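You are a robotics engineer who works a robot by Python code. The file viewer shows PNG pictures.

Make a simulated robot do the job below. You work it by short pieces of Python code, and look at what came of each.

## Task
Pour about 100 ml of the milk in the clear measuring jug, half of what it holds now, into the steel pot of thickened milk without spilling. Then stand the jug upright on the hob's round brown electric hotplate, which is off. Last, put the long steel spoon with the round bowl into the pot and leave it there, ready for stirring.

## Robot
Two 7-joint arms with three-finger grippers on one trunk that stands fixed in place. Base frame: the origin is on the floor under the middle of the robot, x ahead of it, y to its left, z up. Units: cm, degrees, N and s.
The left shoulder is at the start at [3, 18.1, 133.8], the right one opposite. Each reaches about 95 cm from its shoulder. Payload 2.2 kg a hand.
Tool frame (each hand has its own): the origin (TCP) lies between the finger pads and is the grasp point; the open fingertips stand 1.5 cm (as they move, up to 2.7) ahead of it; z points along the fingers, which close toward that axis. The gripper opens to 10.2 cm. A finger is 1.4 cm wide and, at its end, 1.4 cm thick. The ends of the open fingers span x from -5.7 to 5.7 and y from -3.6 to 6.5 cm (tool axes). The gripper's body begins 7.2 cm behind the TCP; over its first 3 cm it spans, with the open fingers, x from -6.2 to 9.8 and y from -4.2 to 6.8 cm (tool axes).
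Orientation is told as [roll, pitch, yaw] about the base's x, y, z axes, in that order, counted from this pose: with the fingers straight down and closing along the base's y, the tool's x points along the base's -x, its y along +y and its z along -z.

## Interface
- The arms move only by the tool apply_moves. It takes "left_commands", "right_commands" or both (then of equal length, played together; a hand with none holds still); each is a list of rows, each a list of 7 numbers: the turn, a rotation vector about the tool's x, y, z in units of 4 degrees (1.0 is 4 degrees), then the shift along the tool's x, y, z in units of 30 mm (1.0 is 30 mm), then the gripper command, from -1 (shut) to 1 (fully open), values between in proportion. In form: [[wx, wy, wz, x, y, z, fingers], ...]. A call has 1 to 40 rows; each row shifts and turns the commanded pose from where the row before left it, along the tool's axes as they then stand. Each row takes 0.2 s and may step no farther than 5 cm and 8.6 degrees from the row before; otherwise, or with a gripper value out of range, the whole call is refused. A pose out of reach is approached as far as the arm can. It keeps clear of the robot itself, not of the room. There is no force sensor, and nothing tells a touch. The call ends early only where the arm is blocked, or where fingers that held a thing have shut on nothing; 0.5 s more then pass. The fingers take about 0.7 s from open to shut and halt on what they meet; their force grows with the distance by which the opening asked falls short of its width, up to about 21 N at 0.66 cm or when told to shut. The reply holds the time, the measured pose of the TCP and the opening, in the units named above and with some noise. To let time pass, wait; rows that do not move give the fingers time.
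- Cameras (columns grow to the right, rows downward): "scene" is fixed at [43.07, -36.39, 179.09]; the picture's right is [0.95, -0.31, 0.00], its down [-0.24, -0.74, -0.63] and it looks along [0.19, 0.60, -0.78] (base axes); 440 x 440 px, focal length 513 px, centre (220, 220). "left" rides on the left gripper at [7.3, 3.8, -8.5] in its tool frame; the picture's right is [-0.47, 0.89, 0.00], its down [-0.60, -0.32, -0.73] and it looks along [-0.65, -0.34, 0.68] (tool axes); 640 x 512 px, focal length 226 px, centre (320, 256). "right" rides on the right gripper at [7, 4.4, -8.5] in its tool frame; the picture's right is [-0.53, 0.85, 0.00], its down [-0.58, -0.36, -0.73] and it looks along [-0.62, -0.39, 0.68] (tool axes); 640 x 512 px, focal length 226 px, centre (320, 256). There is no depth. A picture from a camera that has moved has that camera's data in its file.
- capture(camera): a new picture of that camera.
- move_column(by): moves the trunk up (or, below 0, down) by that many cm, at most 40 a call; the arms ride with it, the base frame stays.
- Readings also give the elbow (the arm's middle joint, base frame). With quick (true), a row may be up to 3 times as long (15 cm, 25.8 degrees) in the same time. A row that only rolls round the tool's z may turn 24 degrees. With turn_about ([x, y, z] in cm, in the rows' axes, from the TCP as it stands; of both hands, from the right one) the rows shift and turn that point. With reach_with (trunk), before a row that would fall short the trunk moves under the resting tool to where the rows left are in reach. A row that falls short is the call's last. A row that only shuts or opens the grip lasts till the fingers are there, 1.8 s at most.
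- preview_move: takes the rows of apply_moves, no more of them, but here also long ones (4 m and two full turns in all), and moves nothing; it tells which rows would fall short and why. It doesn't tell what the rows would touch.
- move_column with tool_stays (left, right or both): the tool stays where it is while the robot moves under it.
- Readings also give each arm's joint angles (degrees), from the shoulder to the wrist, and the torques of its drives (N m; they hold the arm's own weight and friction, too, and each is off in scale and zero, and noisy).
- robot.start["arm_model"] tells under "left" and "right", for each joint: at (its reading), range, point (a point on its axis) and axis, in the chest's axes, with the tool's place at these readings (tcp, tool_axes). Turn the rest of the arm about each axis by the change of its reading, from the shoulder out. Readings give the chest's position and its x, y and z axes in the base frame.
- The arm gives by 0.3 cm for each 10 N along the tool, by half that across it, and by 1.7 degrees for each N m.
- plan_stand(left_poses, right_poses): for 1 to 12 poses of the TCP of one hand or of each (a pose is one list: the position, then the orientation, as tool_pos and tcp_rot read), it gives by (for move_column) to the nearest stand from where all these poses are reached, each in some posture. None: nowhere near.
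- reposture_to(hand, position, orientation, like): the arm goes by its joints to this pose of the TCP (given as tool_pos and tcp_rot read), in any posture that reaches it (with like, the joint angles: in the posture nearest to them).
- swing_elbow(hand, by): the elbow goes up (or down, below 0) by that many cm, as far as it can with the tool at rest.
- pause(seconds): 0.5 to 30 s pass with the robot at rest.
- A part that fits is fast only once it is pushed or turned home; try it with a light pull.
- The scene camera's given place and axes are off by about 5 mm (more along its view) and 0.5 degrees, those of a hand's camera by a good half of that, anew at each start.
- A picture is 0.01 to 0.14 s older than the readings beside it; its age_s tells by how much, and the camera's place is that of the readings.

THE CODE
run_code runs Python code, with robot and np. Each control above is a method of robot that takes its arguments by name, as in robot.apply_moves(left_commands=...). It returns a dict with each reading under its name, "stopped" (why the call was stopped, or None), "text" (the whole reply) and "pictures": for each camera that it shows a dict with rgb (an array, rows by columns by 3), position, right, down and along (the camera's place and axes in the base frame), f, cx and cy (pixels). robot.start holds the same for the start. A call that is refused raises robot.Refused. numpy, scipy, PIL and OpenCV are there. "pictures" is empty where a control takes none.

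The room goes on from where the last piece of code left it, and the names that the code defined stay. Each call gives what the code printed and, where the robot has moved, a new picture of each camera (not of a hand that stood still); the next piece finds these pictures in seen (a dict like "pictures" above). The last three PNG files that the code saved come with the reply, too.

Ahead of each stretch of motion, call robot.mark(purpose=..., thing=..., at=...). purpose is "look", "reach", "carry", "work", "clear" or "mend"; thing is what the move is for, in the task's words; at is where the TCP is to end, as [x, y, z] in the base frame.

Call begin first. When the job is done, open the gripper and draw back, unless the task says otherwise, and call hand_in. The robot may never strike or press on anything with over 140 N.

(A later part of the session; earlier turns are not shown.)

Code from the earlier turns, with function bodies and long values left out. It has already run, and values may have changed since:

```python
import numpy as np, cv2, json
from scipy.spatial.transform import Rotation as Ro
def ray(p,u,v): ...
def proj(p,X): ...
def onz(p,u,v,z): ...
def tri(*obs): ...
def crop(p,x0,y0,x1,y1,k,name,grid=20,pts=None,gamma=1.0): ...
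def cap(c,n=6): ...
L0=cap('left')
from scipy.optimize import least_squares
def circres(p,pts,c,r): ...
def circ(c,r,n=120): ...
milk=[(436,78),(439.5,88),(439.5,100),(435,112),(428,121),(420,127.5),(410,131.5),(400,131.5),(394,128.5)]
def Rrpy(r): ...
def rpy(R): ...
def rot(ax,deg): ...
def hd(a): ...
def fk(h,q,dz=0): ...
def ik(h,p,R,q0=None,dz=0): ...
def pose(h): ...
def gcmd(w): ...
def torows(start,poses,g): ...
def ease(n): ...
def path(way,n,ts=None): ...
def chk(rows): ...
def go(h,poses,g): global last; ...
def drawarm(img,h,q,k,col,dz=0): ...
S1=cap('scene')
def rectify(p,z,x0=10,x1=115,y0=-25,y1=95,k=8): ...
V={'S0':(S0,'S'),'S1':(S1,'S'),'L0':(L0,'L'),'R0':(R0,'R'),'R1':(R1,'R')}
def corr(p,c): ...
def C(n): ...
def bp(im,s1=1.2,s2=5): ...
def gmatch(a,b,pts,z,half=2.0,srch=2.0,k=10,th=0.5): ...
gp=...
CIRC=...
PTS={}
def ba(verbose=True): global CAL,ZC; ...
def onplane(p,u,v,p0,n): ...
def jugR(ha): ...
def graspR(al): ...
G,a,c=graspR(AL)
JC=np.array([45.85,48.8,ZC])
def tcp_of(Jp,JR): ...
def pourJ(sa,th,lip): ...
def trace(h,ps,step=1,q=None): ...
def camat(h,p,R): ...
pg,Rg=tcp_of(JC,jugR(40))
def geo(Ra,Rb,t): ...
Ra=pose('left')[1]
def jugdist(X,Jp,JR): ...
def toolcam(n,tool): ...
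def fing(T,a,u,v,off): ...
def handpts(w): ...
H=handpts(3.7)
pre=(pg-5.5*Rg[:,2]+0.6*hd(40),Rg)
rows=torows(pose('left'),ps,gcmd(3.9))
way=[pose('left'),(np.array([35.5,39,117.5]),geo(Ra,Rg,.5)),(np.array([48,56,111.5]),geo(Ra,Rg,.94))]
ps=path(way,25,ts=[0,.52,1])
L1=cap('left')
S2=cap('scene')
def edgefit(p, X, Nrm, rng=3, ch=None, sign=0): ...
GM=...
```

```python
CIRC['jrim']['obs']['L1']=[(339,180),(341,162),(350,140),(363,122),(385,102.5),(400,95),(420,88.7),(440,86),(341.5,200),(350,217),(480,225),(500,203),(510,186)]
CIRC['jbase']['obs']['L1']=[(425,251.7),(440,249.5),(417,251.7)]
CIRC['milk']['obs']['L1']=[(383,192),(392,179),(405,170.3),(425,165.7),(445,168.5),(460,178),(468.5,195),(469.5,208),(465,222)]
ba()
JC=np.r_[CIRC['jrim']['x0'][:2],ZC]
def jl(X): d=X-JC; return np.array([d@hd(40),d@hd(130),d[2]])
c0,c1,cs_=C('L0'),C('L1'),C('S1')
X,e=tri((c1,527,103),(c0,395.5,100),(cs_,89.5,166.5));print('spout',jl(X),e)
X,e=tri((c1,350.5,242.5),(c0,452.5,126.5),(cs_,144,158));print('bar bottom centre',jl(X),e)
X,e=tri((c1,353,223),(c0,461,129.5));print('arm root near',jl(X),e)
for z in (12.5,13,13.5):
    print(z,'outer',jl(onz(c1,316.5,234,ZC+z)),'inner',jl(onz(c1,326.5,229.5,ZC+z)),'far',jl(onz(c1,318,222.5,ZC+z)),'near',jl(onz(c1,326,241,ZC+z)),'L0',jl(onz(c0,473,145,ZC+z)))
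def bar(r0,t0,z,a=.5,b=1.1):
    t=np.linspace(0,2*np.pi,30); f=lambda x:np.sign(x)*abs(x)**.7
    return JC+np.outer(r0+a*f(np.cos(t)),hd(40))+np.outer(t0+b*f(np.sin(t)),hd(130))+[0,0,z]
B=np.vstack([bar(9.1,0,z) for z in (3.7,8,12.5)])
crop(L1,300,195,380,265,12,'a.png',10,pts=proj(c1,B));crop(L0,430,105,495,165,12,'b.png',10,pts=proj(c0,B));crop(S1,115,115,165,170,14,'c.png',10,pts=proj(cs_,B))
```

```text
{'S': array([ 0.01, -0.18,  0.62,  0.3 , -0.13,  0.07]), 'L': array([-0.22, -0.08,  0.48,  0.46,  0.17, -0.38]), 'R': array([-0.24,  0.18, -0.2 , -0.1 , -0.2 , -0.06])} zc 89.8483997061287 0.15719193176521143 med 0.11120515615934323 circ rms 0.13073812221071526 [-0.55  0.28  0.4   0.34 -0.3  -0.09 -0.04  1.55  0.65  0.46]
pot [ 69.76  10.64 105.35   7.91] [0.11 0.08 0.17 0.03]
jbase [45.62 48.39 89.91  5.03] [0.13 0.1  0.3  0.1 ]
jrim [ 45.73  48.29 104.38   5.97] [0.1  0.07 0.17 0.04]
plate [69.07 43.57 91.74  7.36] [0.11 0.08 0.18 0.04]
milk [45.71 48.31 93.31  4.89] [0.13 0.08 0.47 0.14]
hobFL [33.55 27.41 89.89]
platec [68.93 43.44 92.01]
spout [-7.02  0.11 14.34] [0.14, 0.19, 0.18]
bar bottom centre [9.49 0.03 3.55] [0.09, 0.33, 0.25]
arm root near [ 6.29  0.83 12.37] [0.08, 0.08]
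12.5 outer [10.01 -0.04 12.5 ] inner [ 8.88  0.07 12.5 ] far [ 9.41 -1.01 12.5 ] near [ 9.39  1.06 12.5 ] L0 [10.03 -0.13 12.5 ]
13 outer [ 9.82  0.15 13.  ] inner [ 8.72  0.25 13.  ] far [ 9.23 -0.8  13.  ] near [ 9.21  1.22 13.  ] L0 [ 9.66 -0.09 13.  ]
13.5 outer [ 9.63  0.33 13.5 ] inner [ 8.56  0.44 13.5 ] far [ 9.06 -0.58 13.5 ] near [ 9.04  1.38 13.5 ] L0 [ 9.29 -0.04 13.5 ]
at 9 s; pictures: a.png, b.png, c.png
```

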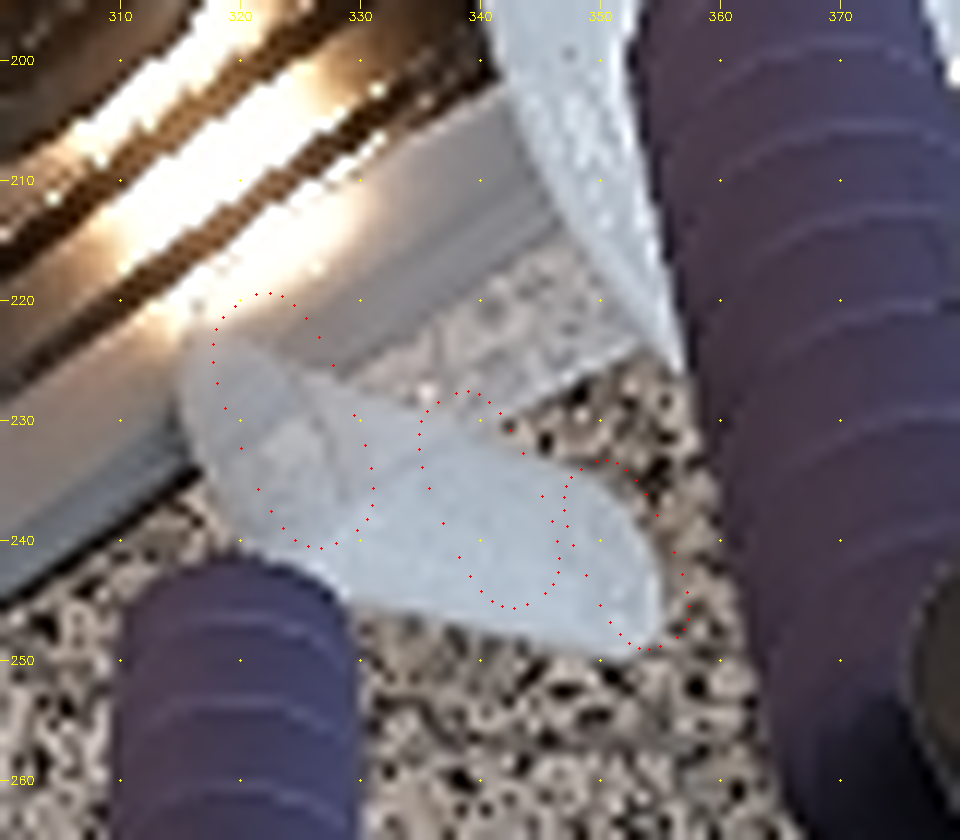

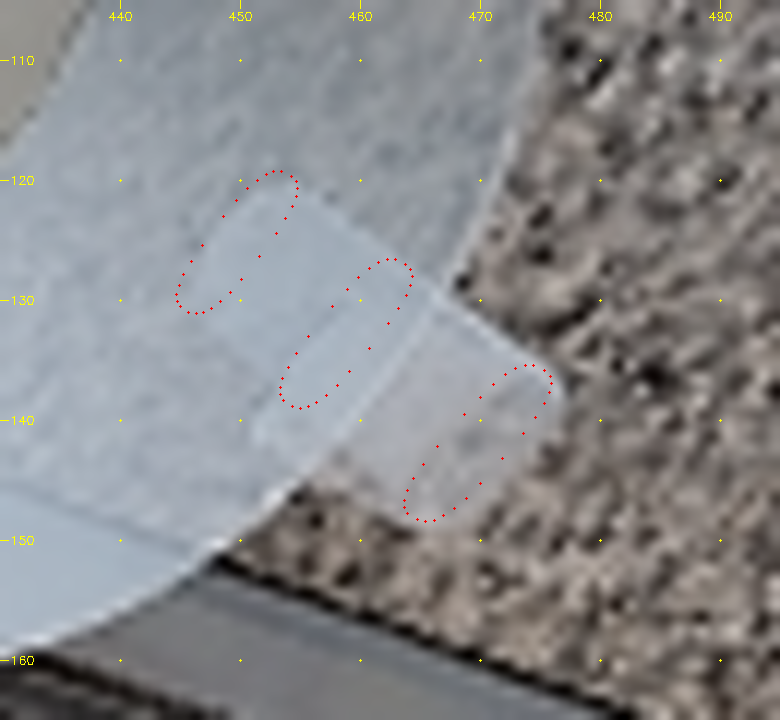

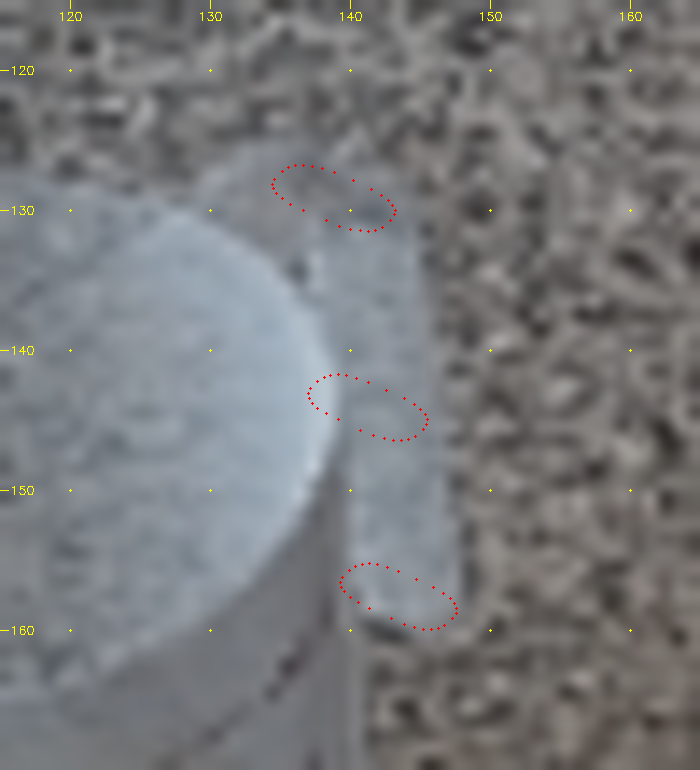

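```python
TL=toolcam('L0',L0['tool'])
print(fing(TL,330,134,227,.75),fing(TL,90,512,241,.75),fing(TL,330,255,243,.75),fing(TL,90,394,247,.75),'far',proj(TL,[2.6*hd(210)+[0,0,2.2],3.35*hd(210)+[0,0,-2.3]]),'tips',proj(TL,[2.6*hd(330)+[0,0,2.2],2.6*hd(90)+[0,0,2.2]]))
gJ=np.array([-9.88,-0.25,9.15]); LIP=np.array([7.0,0,14.35])
pg,Rg=tcp_of(JC,jugR(40))
pre=(pg-5.3*Rg[:,2]+0.3*hd(40),Rg)
way=[pose('left'),(pre[0]+[0,0,4.5],Rg),pre]
ps=path(way,9)
print([round(float((jugdist(p+H[:,:3]@R.T,JC,jugR(40))-H[:,3]).min()),1) for p,R in ps]);trace('left',ps,4)
r=go('left',ps,gcmd(3.9))
L2=cap('left');L2['tool']=pose('left');V['L2']=(L2,'L');S2=cap('scene')
B=np.vstack([bar(9.45,0,z,.57,1.03) for z in (3.6,9,12.6)]+[circ(CIRC[n]['x0'][:3],CIRC[n]['x0'][3]) for n in ('jrim','jbase','milk')])
crop(L2,240,0,600,320,3,'a.png',20,pts=proj(C('L2'),B))
crop(S2,0,0,200,220,5,'b.png',20)
```

```text
[ 6.6  -3.57] [ 6.23 -3.38] [ 3.54 -2.42] [ 3.12 -2.16] far [[323.2  251.75]
 [323.   320.82]] tips [[284.51 198.34]
 [369.58 201.81]]
[4.4, 4.4, 3.4, 2.5, 1.7, 1.4, 1.5, 1.6, 1.7]
0 [ 48.2  56.1 111.5] q [57. 41. 17. 57. 41. 77. 44.] 0.0 elb [ 19.  49. 145.] v5 wr [ 37.  71. 124.] v34
4 [ 50.5  58.4 106.7] q [58. 50. 19. 44. 44. 77. 51.] 0.0 elb [ 21.  50. 138.] v7 wr [ 38.  73. 119.] v36
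8 [ 50.5  58.4 101.9] q [59. 57. 20. 37. 44. 77. 50.] 0.0 elb [ 21.  50. 134.] v7 wr [ 38.  73. 114.] v36
rows 9 max turn 2.4 max step 1.7
None {'time_s': 11.5, 'left_tool_pos': [50.5, 58.6, 101.7], 'left_tcp_rot': [-0.7, 56.9, 129.4], 'left_width': 3.71, 'left_joint angles': [59.0, 58.9, 11.0, 46.0, 44.5, 75.3, 47.8], 'left_joint torques': [-4.52, -27.98, -14.49, -6.81, 1.07, 0.89, -0.06], 'left_elbow': [21.19, 50.53, 135.56], "left joints allow a turn about the tool's z of": [220.0, -120.0], 'chest position': [0.44, 0.35, 133.61]}
at 11 s; pictures: scene, left, a.png, b.png
```

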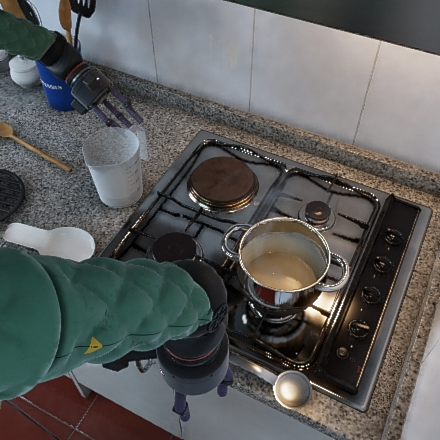

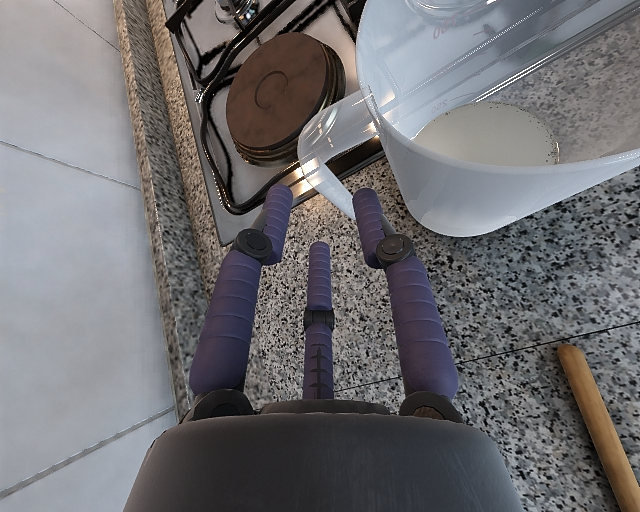

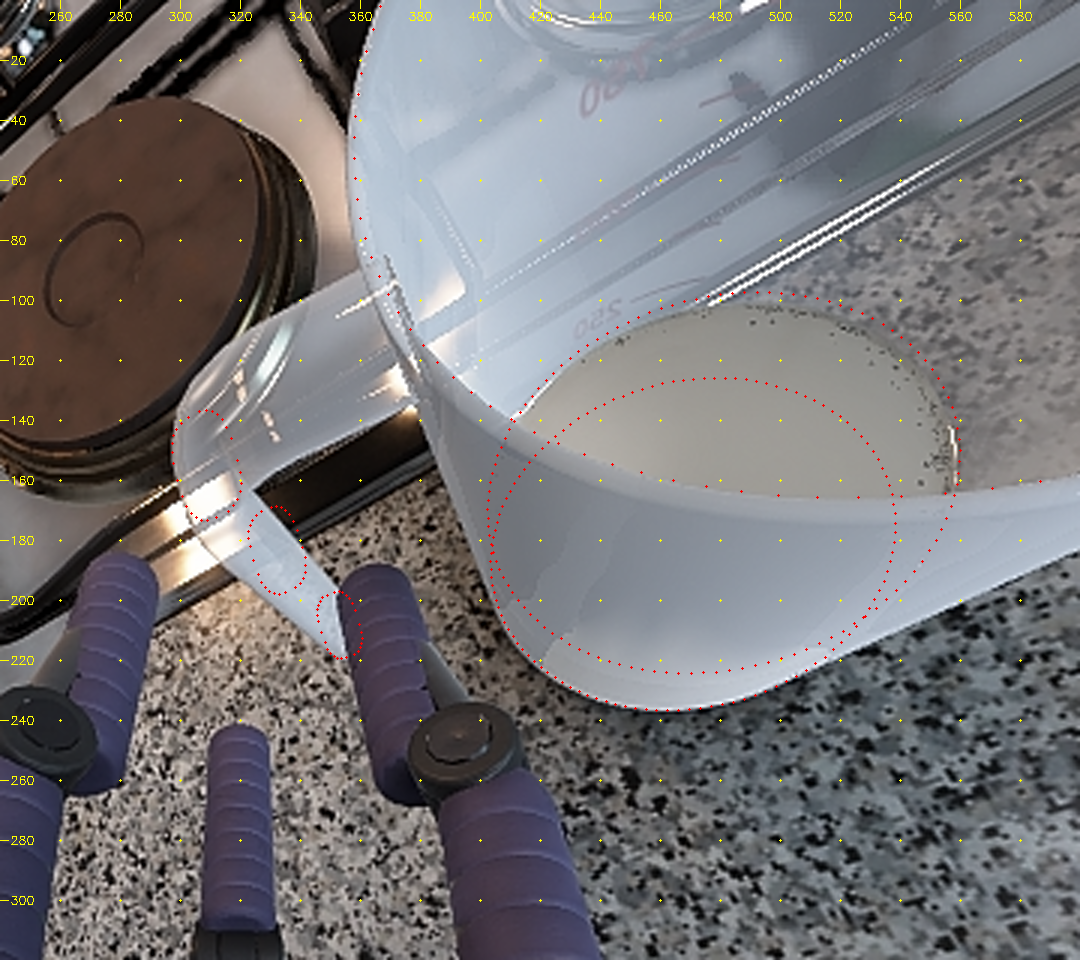

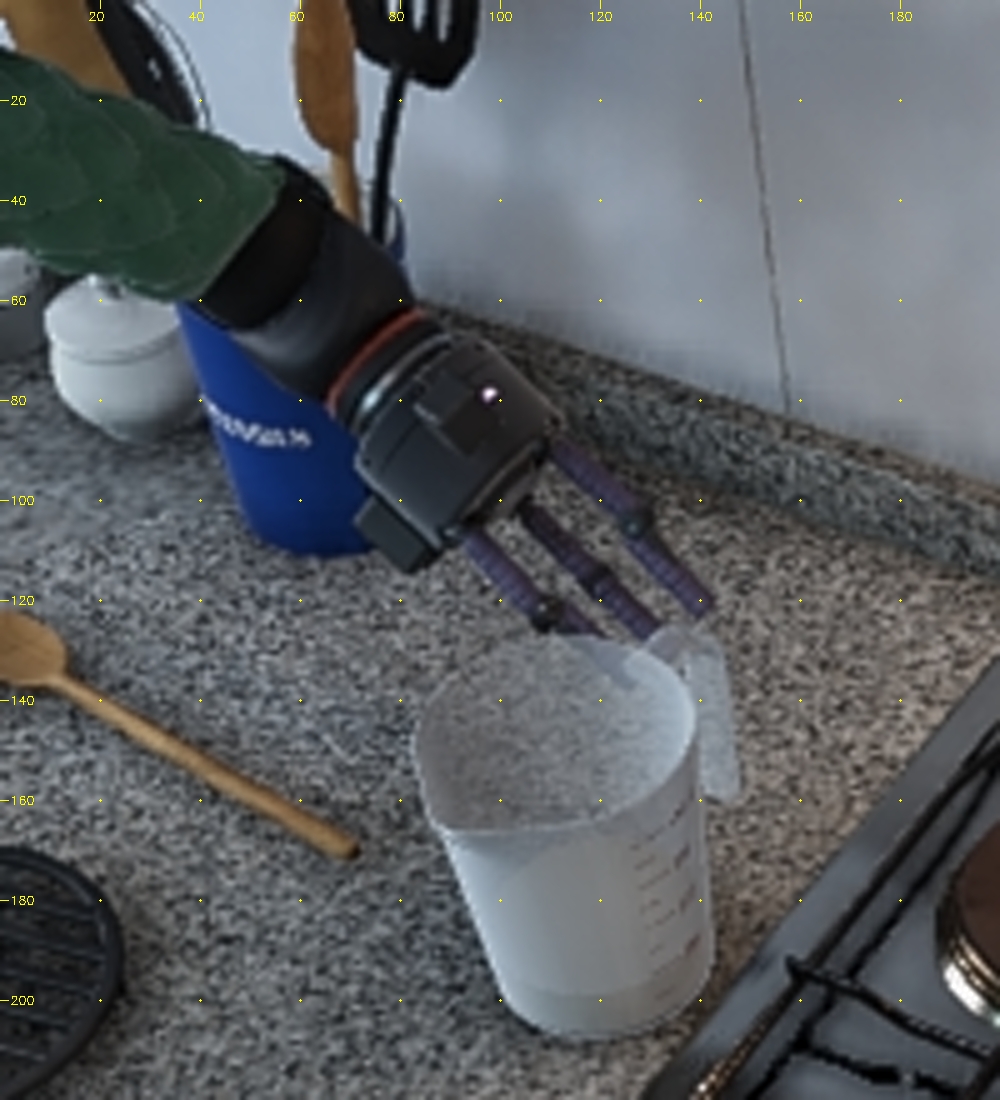

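```python
ps=path([pose('left'),(pg+0.1*hd(40),Rg)],6)
ps+=[(pg+a*hd(40),Rg) for a in (0.05,-0.05,-0.15,-0.2,-0.2,-0.2,-0.2)]
g=[gcmd(3.9)]*6+[gcmd(w) for w in (3.2,2.6,2.1,1.5,0.6)]+[-1,-1]
r=go('left',ps,g)
L3=cap('left');L3['tool']=pose('left');V['L3']=(L3,'L');S3=cap('scene')
crop(L3,240,0,640,400,3,'a.png',20,pts=proj(C('L3'),B))
crop(S3,70,90,190,220,8,'b.png',10,pts=proj(C('S1'),B))
```

```text
rows 13 max turn 0.1 max step 1.3
None {'time_s': 15.5, 'left_tool_pos': [52.85, 54.55, 99.24], 'left_tcp_rot': [1.1, 56.9, 130.9], 'left_width': 1.45, 'left_joint angles': [56.0, 59.4, 13.4, 47.9, 46.0, 70.5, 47.2], 'left_joint torques': [-5.24, -25.43, -13.3, -5.82, 0.5, 0.98, -0.21], 'left_elbow': [22.64, 49.8, 134.56], "left joints allow a turn about the tool's z of": [220.0, -120.0], 'chest position': [0.46, 0.33, 133.61]}
at 16 s; pictures: scene, left, a.png, b.png
```

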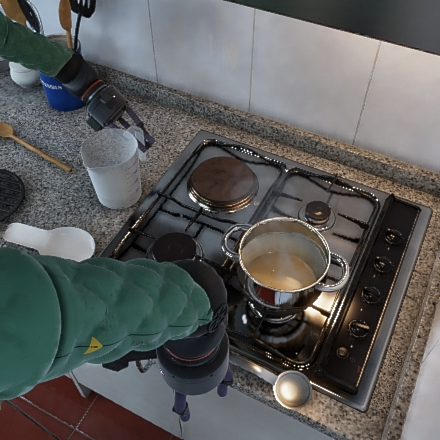

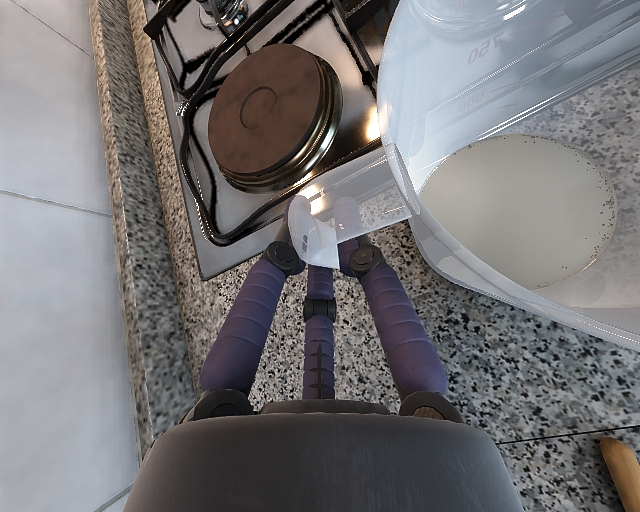

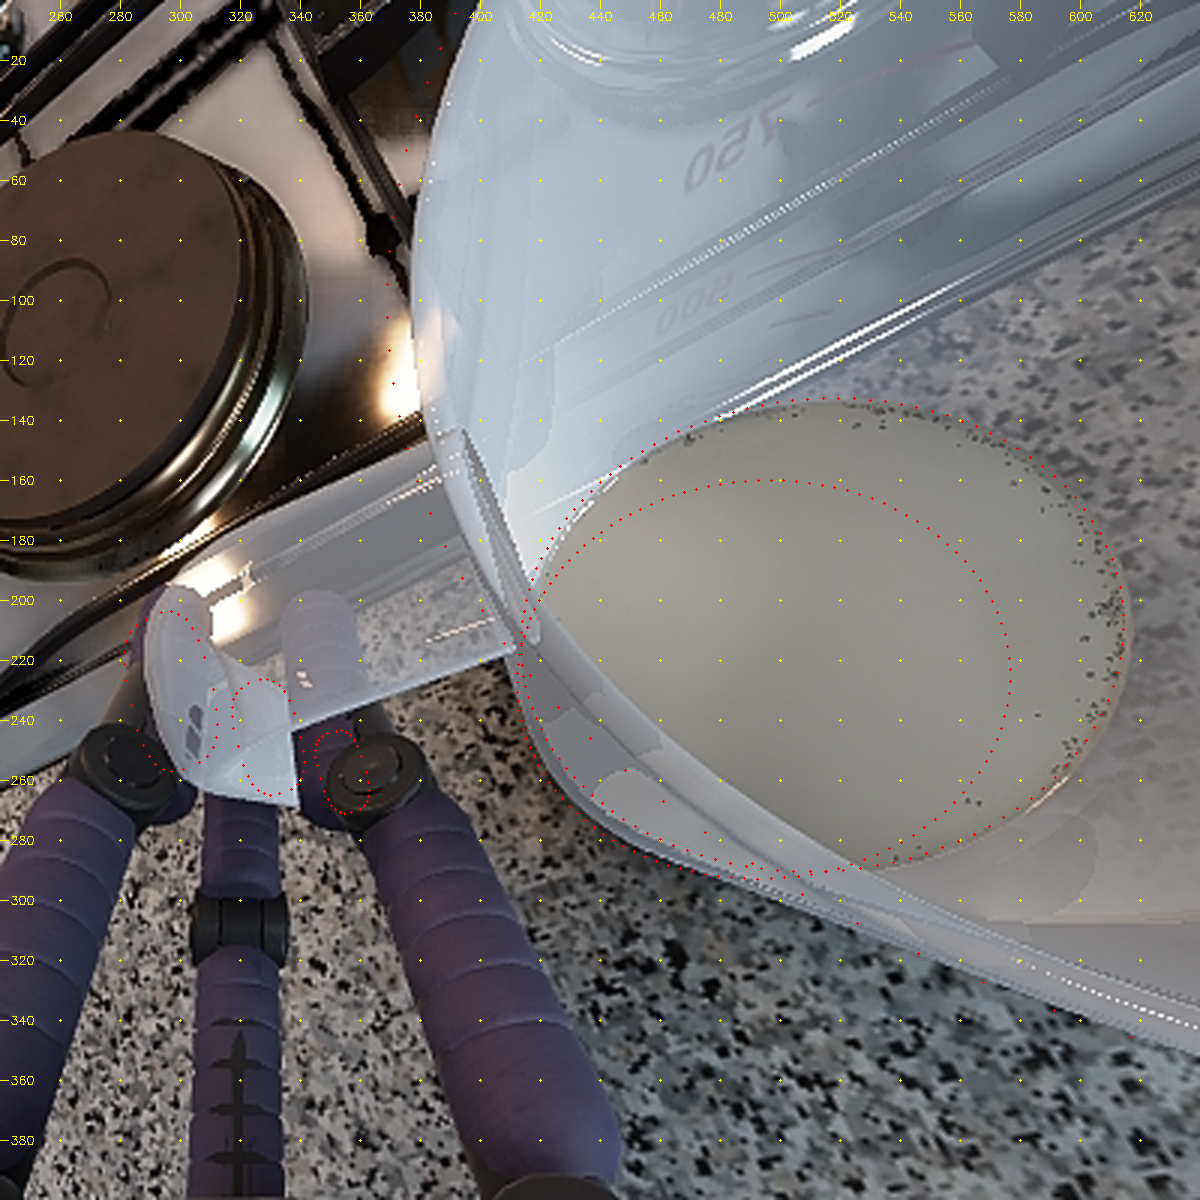

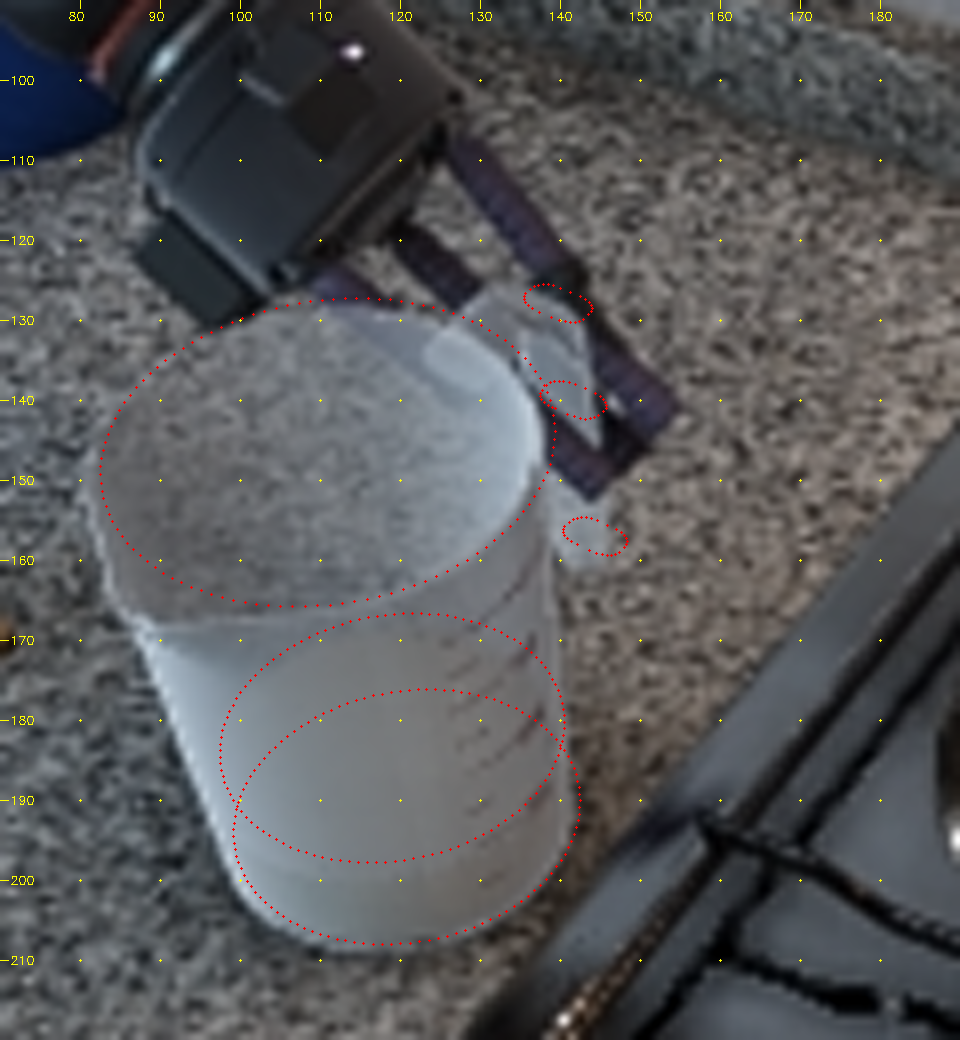

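```python
from scipy.optimize import brentq
def rin(z): return 4.82+z/14.5
def rout(z): return 5.0+z/14.5
def onwall(p,u,v,Jp,JR,rf=rin,far=True):
    o,d=ray(p,u,v); o=(o-Jp)@JR; d=d@JR; r0=rf(o[2]); k=(rf(1)-rf(0))*d[2]
    t=np.roots([d[0]**2+d[1]**2-k*k,2*(o[0]*d[0]+o[1]*d[1]-r0*k),o[0]**2+o[1]**2-r0*r0]); t=np.sort(t.real)
    return o+d*t[1 if far else 0]
J0=jugR(40); c2=C('L2')
print('1000',[onwall(c1,u,v,JC,J0,rout) for u,v in ((392,122),(411,113))],'950?',onwall(c1,407,124.5,JC,J0,rout))
print('250',[onwall(c2,u,v,JC,J0,rout) for u,v in ((451,100),(475,94))])
for n in ('L0','L1','L2'):
    c=C(n); t=np.radians(np.arange(0,360,4)); Nn=np.stack([np.cos(t),np.sin(t),0*t],1); X=JC+Nn*rin(3)+[0,0,3]
    e=edgefit(c,X,Nn,rng=3,ch=[-1,0,1.5])
    vis=((X-c['position'])*Nn).sum(1)>4
    z=np.array([onwall(c,u,v,JC,J0)[2] for u,v in e[:,:2]]); ok=vis&(e[:,2]>8)
    print(n,np.degrees(t[ok]).round(),z[ok])
print('scene',[onwall(cs_,u,v,JC,J0,far=False)[2].round(2) for u,v in ((105,196),(115,199.3),(125,197.8))])
def vup(h,zb=0.3): return np.pi*14.5/3*(rin(h)**3-rin(zb)**3)
print([(h,round(vup(h))) for h in (1.6,2.8,3,3.5,3.6,11.5,12)])
crop(L2,400,70,580,200,6,'a.png',10)
```

```text
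1000 [array([ 0.54,  5.81, 12.14]), array([ 2.1 ,  5.45, 12.19])] 950? [ 1.66  5.51 10.92]
250 [array([0.36, 5.24, 3.68]), array([1.94, 4.87, 3.52])]
L0 [  0.   4.   8.  12.  16.  20.  24.  28.  32.  36.  40.  44.  48.  52.  56.  60.  64.  68.  72.  76.  80.  84.  88.  92.  96. 100. 108. 112. 300. 304. 308.
 312. 316. 320. 324. 328. 332. 336. 340. 344. 348. 352. 356.] [2.9  2.9  2.91 2.91 3.01 2.91 2.91 2.91 2.91 2.91 3.01 3.01 3.01 3.01 3.11 3.01 2.91 2.91 3.01 3.11 3.12 3.12 3.12 2.9  2.78 2.77 3.16 3.02 8.62 2.17 2.44
 2.49 2.69 2.71 2.73 2.87 2.76 2.77 2.89 2.89 2.89 2.9  2.9 ]
L1 [  0.  28. 196. 200. 204. 248. 260. 264. 268. 272. 276. 280. 284. 288. 292. 296. 300. 304. 308. 312. 316. 320. 324. 328. 332. 336. 340. 344. 348. 352. 356.] [2.32 2.12 2.36 2.51 2.54 2.94 2.94 2.88 2.76 2.82 2.94 2.94 2.94 2.94 2.87 2.94 2.94 2.94 2.87 2.87 2.93 2.93 2.93 2.93 2.93 2.93 2.93 2.84 2.75 2.65 2.54]
L2 [192. 196. 200. 204. 208. 256. 260. 264. 268. 272. 276. 280. 284. 288. 292. 296. 300. 304. 308. 312. 316. 320. 324. 328. 332. 336. 340. 344. 348.] [2.95 2.95 2.93 3.05 2.94 2.92 2.9  2.83 2.87 2.86 2.88 3.17 2.95 2.87 2.92 2.89 2.91 2.88 2.9  2.87 2.9  2.89 2.89 2.84 2.79 2.78 2.72 2.7  2.89]
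scene [np.float64(3.46), np.float64(3.14), np.float64(3.26)]
[(1.6, 97), (2.8, 191), (3, 207), (3.5, 246), (3.6, 255), (11.5, 963), (12, 1013)]
at 16 s; pictures: a.png
```

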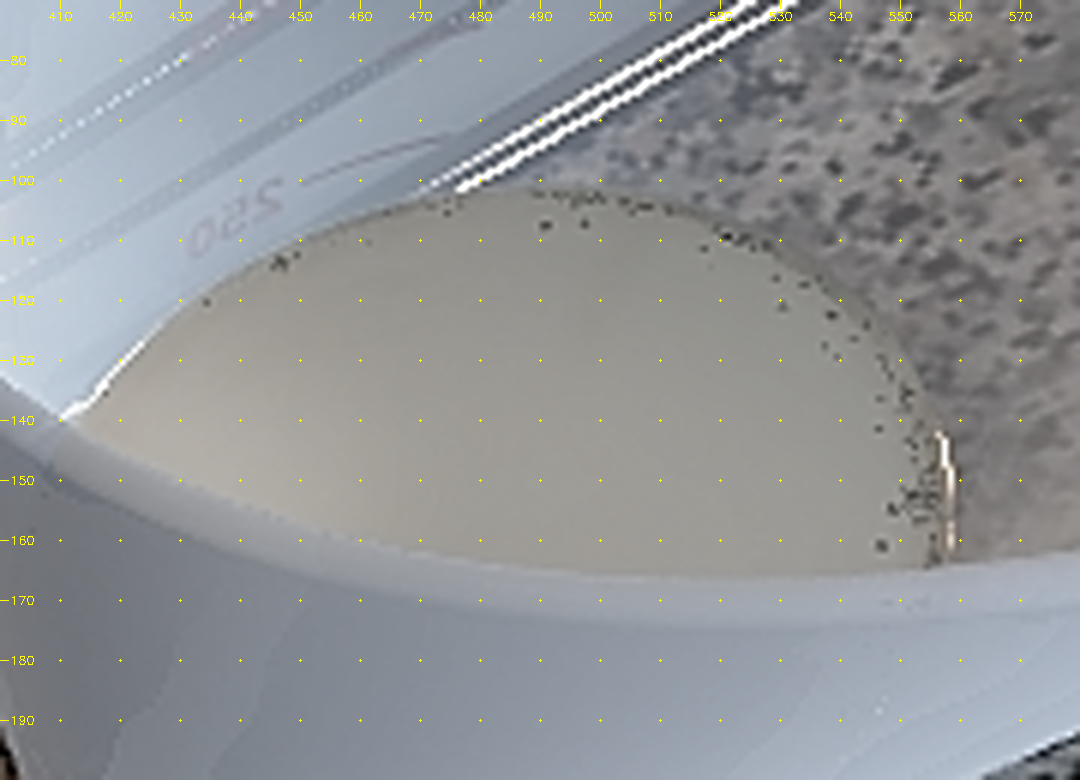

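```python
POT=CIRC['pot']['x0']; PL=CIRC['plate']['x0']
pp,Rp=tcp_of(*pourJ(225,60,POT[:3]-2*hd(225)+[0,0,6]))
robot.mark(purpose='carry',thing='clear measuring jug',at=pp.round(1).tolist())
p,R=pose('left')
ps=path([(p,R),(p+[0,0,3],R),(p+[1,-1.5,9],R)],9)
r=go('left',ps,-1)
L4=cap('left');L4['tool']=pose('left');V['L4']=(L4,'L');S4=cap('scene');V['S4']=(S4,'S')
def jugmodel():
    t=np.linspace(0,2*np.pi,30); f=lambda x:np.sign(x)*abs(x)**.7
    return np.vstack([circ([0,0,14.5],6.0),circ([0,0,0.05],5.0),[LIP]]+[np.stack([-9.45+.57*f(np.cos(t)),1.03*f(np.sin(t)),0*t+z],1) for z in (3.6,12.6)])
JM=jugmodel()
p,R=pose('left'); JR=R@G.T; Jp=p-JR@(gJ+[.2,0,0])
crop(L4,240,0,640,400,3,'a.png',20,pts=proj(C('L4'),Jp+JM@JR.T))
crop(S4,60,60,190,200,8,'b.png',10,pts=proj(C('S1'),Jp+JM@JR.T))
```

```text
rows 9 max turn 0.0 max step 1.5
None {'time_s': 17.8, 'left_tool_pos': [53.97, 53.08, 108.26], 'left_tcp_rot': [0.1, 57.0, 130.1], 'left_width': 1.39, 'left_joint angles': [53.1, 45.6, 15.7, 58.2, 46.9, 69.2, 49.4], 'left_joint torques': [-5.97, -28.09, -15.49, -6.9, 1.44, 1.64, 0.3], 'left_elbow': [21.78, 48.36, 142.78], "left joints allow a turn about the tool's z of": [230.0, -120.0], 'chest position': [0.48, 0.35, 133.61]}
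at 18 s; pictures: scene, left, a.png, b.png
```

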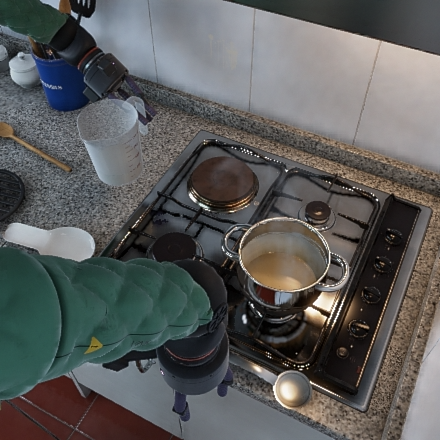

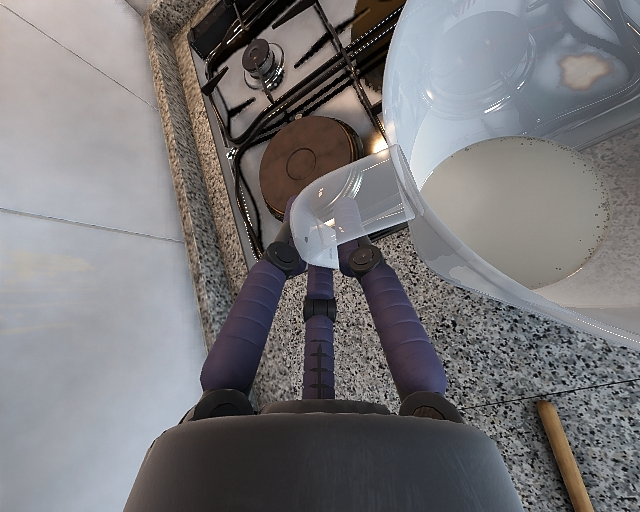

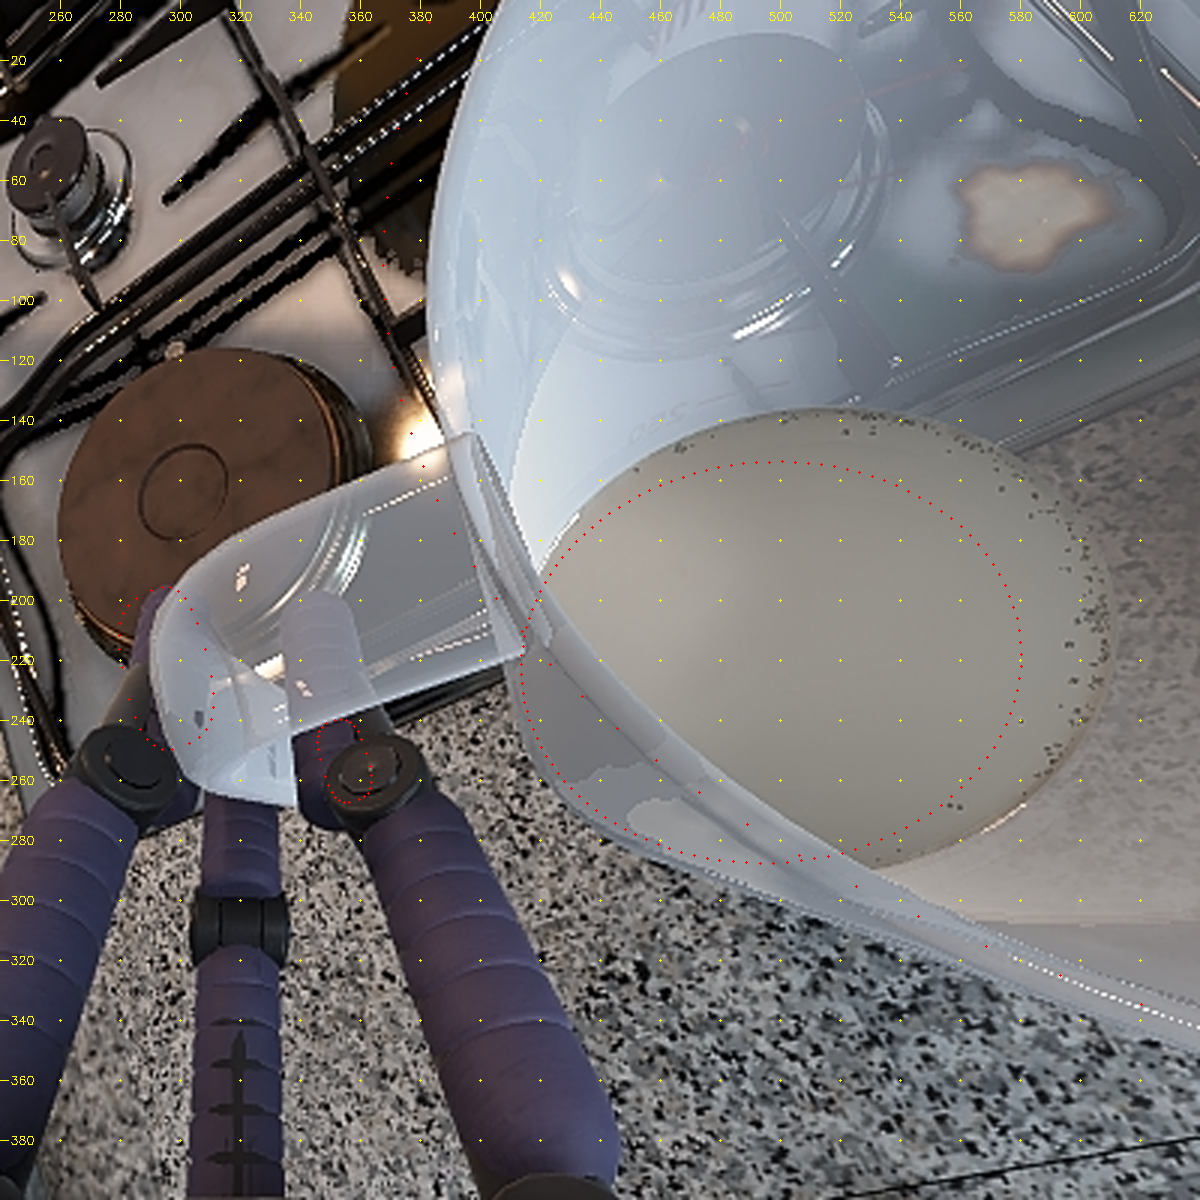

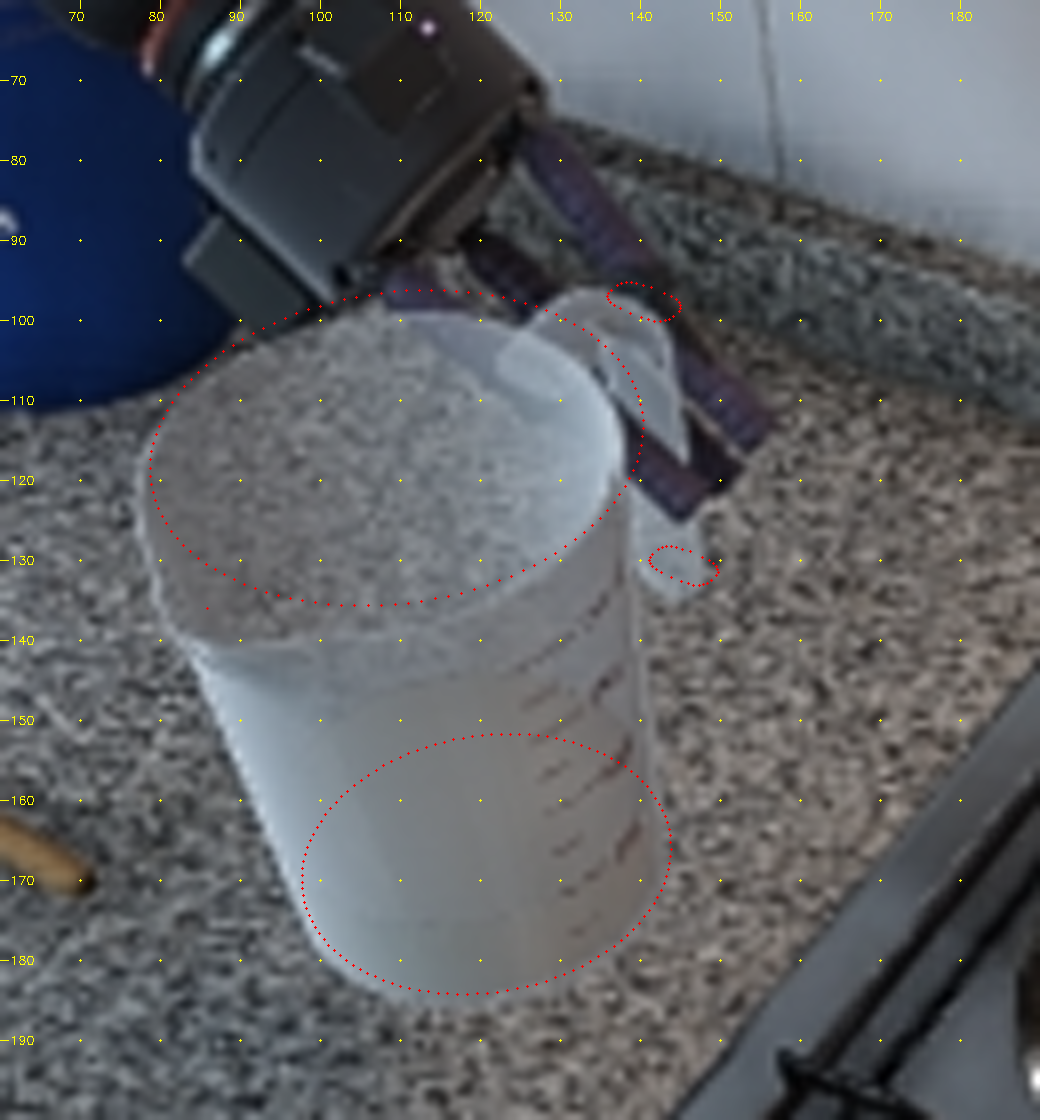

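```python
def pdist(q,poly):
    a=poly[:-1];b=poly[1:];d=b-a;t=np.clip(((q-a)*d).sum(1)/(d*d).sum(1),0,1);c=a+t[:,None]*d;i=np.linalg.norm(c-q,axis=1).argmin()
    e=q-c[i]; return np.linalg.norm(e)*np.sign(d[i,0]*e[1]-d[i,1]*e[0])
def sides(c,Jp,JR):
    o=(c['position']-Jp)@JR; rr=np.hypot(o[0],o[1]); x=rout(o[2])/rr
    if abs(x)>=1: return []
    a0=np.arctan2(o[1],o[0]); z=np.linspace(0,14.5,30)
    return [np.stack([rout(z)*np.cos(a),rout(z)*np.sin(a),z],1) for a in (a0+np.arccos(x),a0-np.arccos(x))]
CUR={'rim':circ([0,0,14.45],6.0,240),'base':circ([0,0,0.05],5.0,240),'armN':np.stack([np.linspace(-9,-5.8,20),-1+np.zeros(20),12.6+np.zeros(20)],1)}
def pj(c,X):
    ok=(X-c['position'])@c['along']>0.5; return proj(c,X[ok])
def fitjug(obs,Jp,JR,w=1.0):
    cen=Jp+JR@[-9.45,0,9]
    def T(x):
        R=JR@Ro.from_rotvec(np.radians(x[3:])).as_matrix(); return cen+JR@x[:3]-R@[-9.45,0,9],R
    def f(x):
        p,R=T(x); res=list(w*x/[.3,.3,.3,3,3,3])
        for c,kind,pts in obs:
            for q in np.array(pts,float):
                if kind=='lip': res+=list((proj(c,p+R@LIP)-q)*.7)
                elif kind=='side': res.append(min([pdist(q,pj(c,p+X@R.T)) for X in sides(c,p,R)] or [0],key=abs))
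                else: res.append(pdist(q,pj(c,p+CUR[kind]@R.T)))
        return np.array(res)
    r=least_squares(f,np.zeros(6),diff_step=None); print('dx',r.x,'res',r.fun[6:].round(1)); return T(r.x)
def tilt(JR): return np.degrees(np.arccos(JR[2,2])),np.degrees(np.arcsin(JR[2,1])),np.degrees(np.arctan2(JR[1,1],JR[0,1]))%360-90
obs=[(C('L4'),'rim',[(402,0),(391,30),(384.5,60),(382,95),(383.5,120),(389,148),(400,178),(560,310),(600,327.5),(635,341)]),
     (C('L4'),'base',[(412,238),(420,257),(435,274),(455,285.5)]),
     (cs_,'rim',[(77,122),(80,113),(86,107.5),(110,98.7),(122,100),(133,106),(138,115),(134,126),(124,134),(112,138.3)]),
     (cs_,'base',[(100,179),(106,184),(115,186.3),(125,185),(135,180),(141,172)]),
     (cs_,'side',[(88,150),(95,167),(139.5,140),(141,158)]),(cs_,'lip',[(84,140)])]
Jp4,JR4=fitjug(obs,Jp,JR); print(Jp4,tilt(JR4))
p,R=pose('left'); G=JR4.T@R; gJ=JR4.T@(p-Jp4); print(gJ); G4,gJ4=G,gJ
crop(L4,240,0,640,400,3,'a.png',20,pts=pj(C('L4'),Jp4+JM@JR4.T))
# volume model
gx,gy,gz=np.meshgrid(np.arange(-6.95,7,.1),np.arange(-5.95,6,.1),np.arange(0.35,14.5,.1),indexing='ij')
ins=np.hypot(gx,gy)<rin(gz); VX=np.stack([gx[ins],gy[ins],gz[ins]],1)
def vol(n,h): return np.clip((h-VX@n)/0.1+.5,0,1).sum()*1e-3
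for th in range(66,84):
    n=np.array([-np.sin(np.radians(th)),0,np.cos(np.radians(th))])
    print(th,'plain rim',round(vol(n,n@[5.82,0,14.5])),'spout root',round(vol(n,n@[5.68,0,12.3])),'tip',round(vol(n,n@[6.85,0,14.35])))
```

```text
dx [ 0.07 -0.05 -0.07 -0.53  1.89 -1.06] res [ 1.8  0.7 -0.5 -1.2 -0.8  0.2  1.6 -0.8 -0.3  0.8  1.   0.4  0.4  0.1  0.9  0.2 -0.8 -1.  -1.4 -1.9 -1.2 -0.6 -0.1  0.4  1.2  1.7  1.6  1.   0.3 -1.  -0.6
 -0.5 -1.9 -2.   0.4 -1. ]
[46.7  47.04 98.74] (np.float64(1.9140600770061966), np.float64(-0.550946470391949), np.float64(218.96230462226902))
[-9.75 -0.21  9.21]
66 plain rim 263 spout root 174 tip 151
67 plain rim 243 spout root 161 tip 135
68 plain rim 224 spout root 148 tip 120
69 plain rim 206 spout root 136 tip 105
70 plain rim 188 spout root 124 tip 91
71 plain rim 171 spout root 112 tip 78
72 plain rim 154 spout root 101 tip 65
73 plain rim 138 spout root 91 tip 54
74 plain rim 123 spout root 80 tip 43
75 plain rim 108 spout root 70 tip 33
76 plain rim 94 spout root 61 tip 25
77 plain rim 80 spout root 52 tip 17
78 plain rim 67 spout root 44 tip 11
79 plain rim 55 spout root 36 tip 6
80 plain rim 44 spout root 28 tip 2
81 plain rim 34 spout root 22 tip 0
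82 plain rim 24 spout root 15 tip 0
83 plain rim 16 spout root 10 tip 0
at 18 s; pictures: a.png
```

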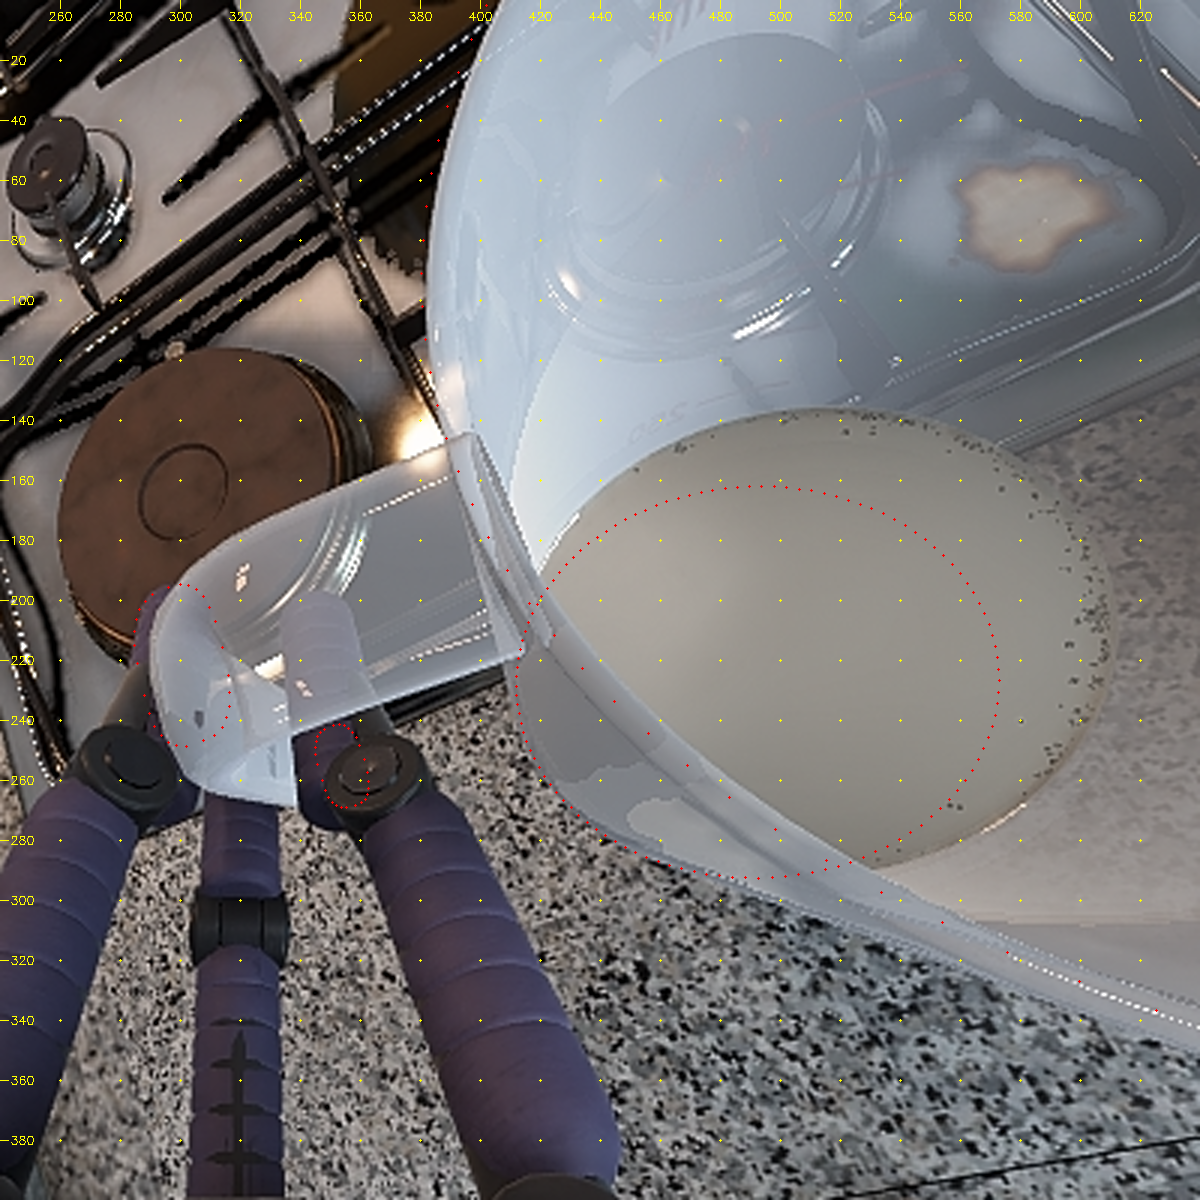

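```python
JS=np.vstack([circ([0,0,z],rout(z),48) for z in np.linspace(0,14.5,30)]+[[LIP,[6.4,0,13.3]]])
def potdist(X):
    r=np.linalg.norm(X[:,:2]-POT[:2],axis=1); z=X[:,2]-POT[2]
    d=np.hypot(r-8,np.maximum(z,0))-.2
    for a in (128,308): d=np.minimum(d,np.linalg.norm((X-(POT[:3]+9.5*hd(a)-[0,0,2.5])),axis=1)-3.5)
    return d
SA=223
def jpose(p,R): JR=R@G.T; return p-JR@gJ,JR
def pourT(th,h,back=2.5): return tcp_of(*pourJ(SA,th,POT[:3]-back*hd(SA)+[0,0,h]))
end=pourT(55,4.6); st=pose('left')
way=[st,(np.array([64,41,119.5]),geo(st[1],end[1],.3)),(end[0]+[-4,6,1.2],geo(st[1],end[1],.8)),end]
ps=path(way,22); q=trace('left',ps,3); trace('left',[pourT(t,3) for t in (60,65,70,76,80)],1,q)
print([round(float(potdist(jpose(*x)[0]+JS@jpose(*x)[1].T).min()),1) for x in ps+[pourT(65,3.2),pourT(73,2.5)]])
rows=torows(st,ps,-1);print(chk(rows)); print(robot.preview_move(left_commands=torows(st,ps+[pourT(t,3) for t in (60,65,70,76,80)],-1))['text'])
```

```text
0 [ 54.1  52.9 108.5] q [53. 45. 18. 56. 47. 69. 50.] 0.0 elb [ 22.  48. 142.] v7 wr [ 42.  68. 121.] v34
3 [ 55.9  50.5 111.5] q [50. 39. 20. 61. 49. 66. 49.] 0.0 elb [ 23.  47. 145.] v6 wr [ 43.  65. 124.] v33
6 [ 59.6  46.  116.4] q [43. 32. 21. 69. 54. 58. 45.] 0.0 elb [ 23.  44. 150.] v4 wr [ 46.  59. 129.] v31
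9 [ 64.7  40.2 119.7] q [35. 29. 21. 74. 61. 47. 38.] 0.0 elb [ 24.  41. 153.] v3 wr [ 49.  52. 132.] v29
12 [ 71.3  34.2 121.3] q [26. 30. 21. 75. 76. 36. 21.] 0.0 elb [ 27.  38. 153.] v3 wr [ 54.  44. 132.] v26
15 [ 77.1  28.5 121.9] q [19. 35. 22. 72. 97. 28. -3.] 0.0 elb [ 30.  35. 152.] v3 wr [ 58.  37. 131.] v24
18 [ 80.4  23.8 121.3] q [ 14.  40.  22.  69. 117.  27. -27.] 0.0 elb [ 33.  32. 150.] v2 wr [ 60.  31. 129.] v22
21 [ 81.6  21.9 120.7] q [ 12.  43.  21.  69. 126.  27. -37.] 0.0 elb [ 34.  31. 149.] v2 wr [ 61.  29. 128.] v21
0 [ 80.8  21.2 120.3] q [ 12.  42.  22.  71. 135.  31. -50.] 0.0 elb [ 34.  31. 149.] v2 wr [ 60.  28. 126.] v19
1 [ 80.   20.5 121.4] q [ 11.  41.  22.  75. 141.  35. -60.] 0.0 elb [ 33.  30. 150.] v2 wr [ 59.  27. 127.] v18
2 [ 79.2  19.7 122.3] q [ 10.  40.  22.  79. 146.  39. -69.] 0.0 elb [ 33.  30. 151.] v1 wr [ 58.  26. 127.] v16
3 [ 78.1  18.7 123.4] q [  9.  39.  22.  82. 150.  44. -78.] 0.0 elb [ 33.  30. 151.] v1 wr [ 56.  25. 126.] v14
4 [ 77.3  17.9 123.9] q [  8.  38.  21.  85. 152.  48. -83.] 0.0 elb [ 33.  30. 152.] v1 wr [ 55.  24. 126.] v13
[24.5, 23.9, 23.0, 21.8, 20.3, 18.6, 16.7, 14.7, 12.7, 10.7, 8.9, 7.6, 6.8, 6.4, 5.5, 4.6, 3.9, 3.2, 2.6, 2.2, 2.0, 1.9, 1.8, 2.0]
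rows 22 max turn 4.3 max step 3.1
every row is in reach
at 18 s; pictures: scene
```

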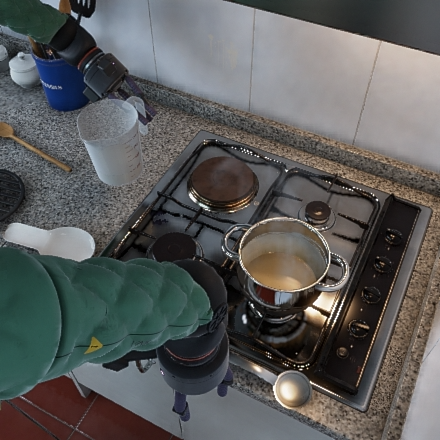

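```python
ps=path(way,24)
r=go('left',ps,-1)
def shots(n):
    for k,c in (('L','left'),('S','scene'),('R','right')):
        p=cap(c,4); V[k+n]=(p,k)
        if k!='S': p['tool']=pose(c)
    return C('L'+n),C('S'+n),C('R'+n)
l,sc,rr=shots('5')
Jp,JR=jpose(*pose('left'));print(tilt(JR),Jp+JR@LIP)
crop(l,240,0,640,400,3,'a.png',20,pts=pj(l,Jp+JM@JR.T))
crop(sc,225,100,400,300,6,'b.png',10,pts=pj(sc,Jp+JM@JR.T))
crop(rr,440,230,640,512,4,'c.png',20,pts=pj(rr,Jp+JM@JR.T))
```

```text
rows 24 max turn 4.0 max step 2.8
None {'time_s': 23.4, 'left_tool_pos': [81.67, 22.04, 120.79], 'left_tcp_rot': [-68.6, 31.4, 81.8], 'left_width': 1.39, 'left_joint angles': [12.1, 30.4, 50.6, 44.2, 112.1, 24.2, -21.8], 'left_joint torques': [-7.93, -26.99, -18.02, -10.37, 0.56, 2.07, 0.12], 'left_elbow': [30.96, 29.21, 146.16], "left joints allow a turn about the tool's z of": [190.0, -210.0], 'chest position': [0.66, 0.06, 133.63]}
(np.float64(54.541537234972616), np.float64(0.12085490129468764), np.float64(222.95639159146862)) [ 71.65  12.39 110.13]
at 24 s; pictures: scene, left, a.png, b.png, c.png
```

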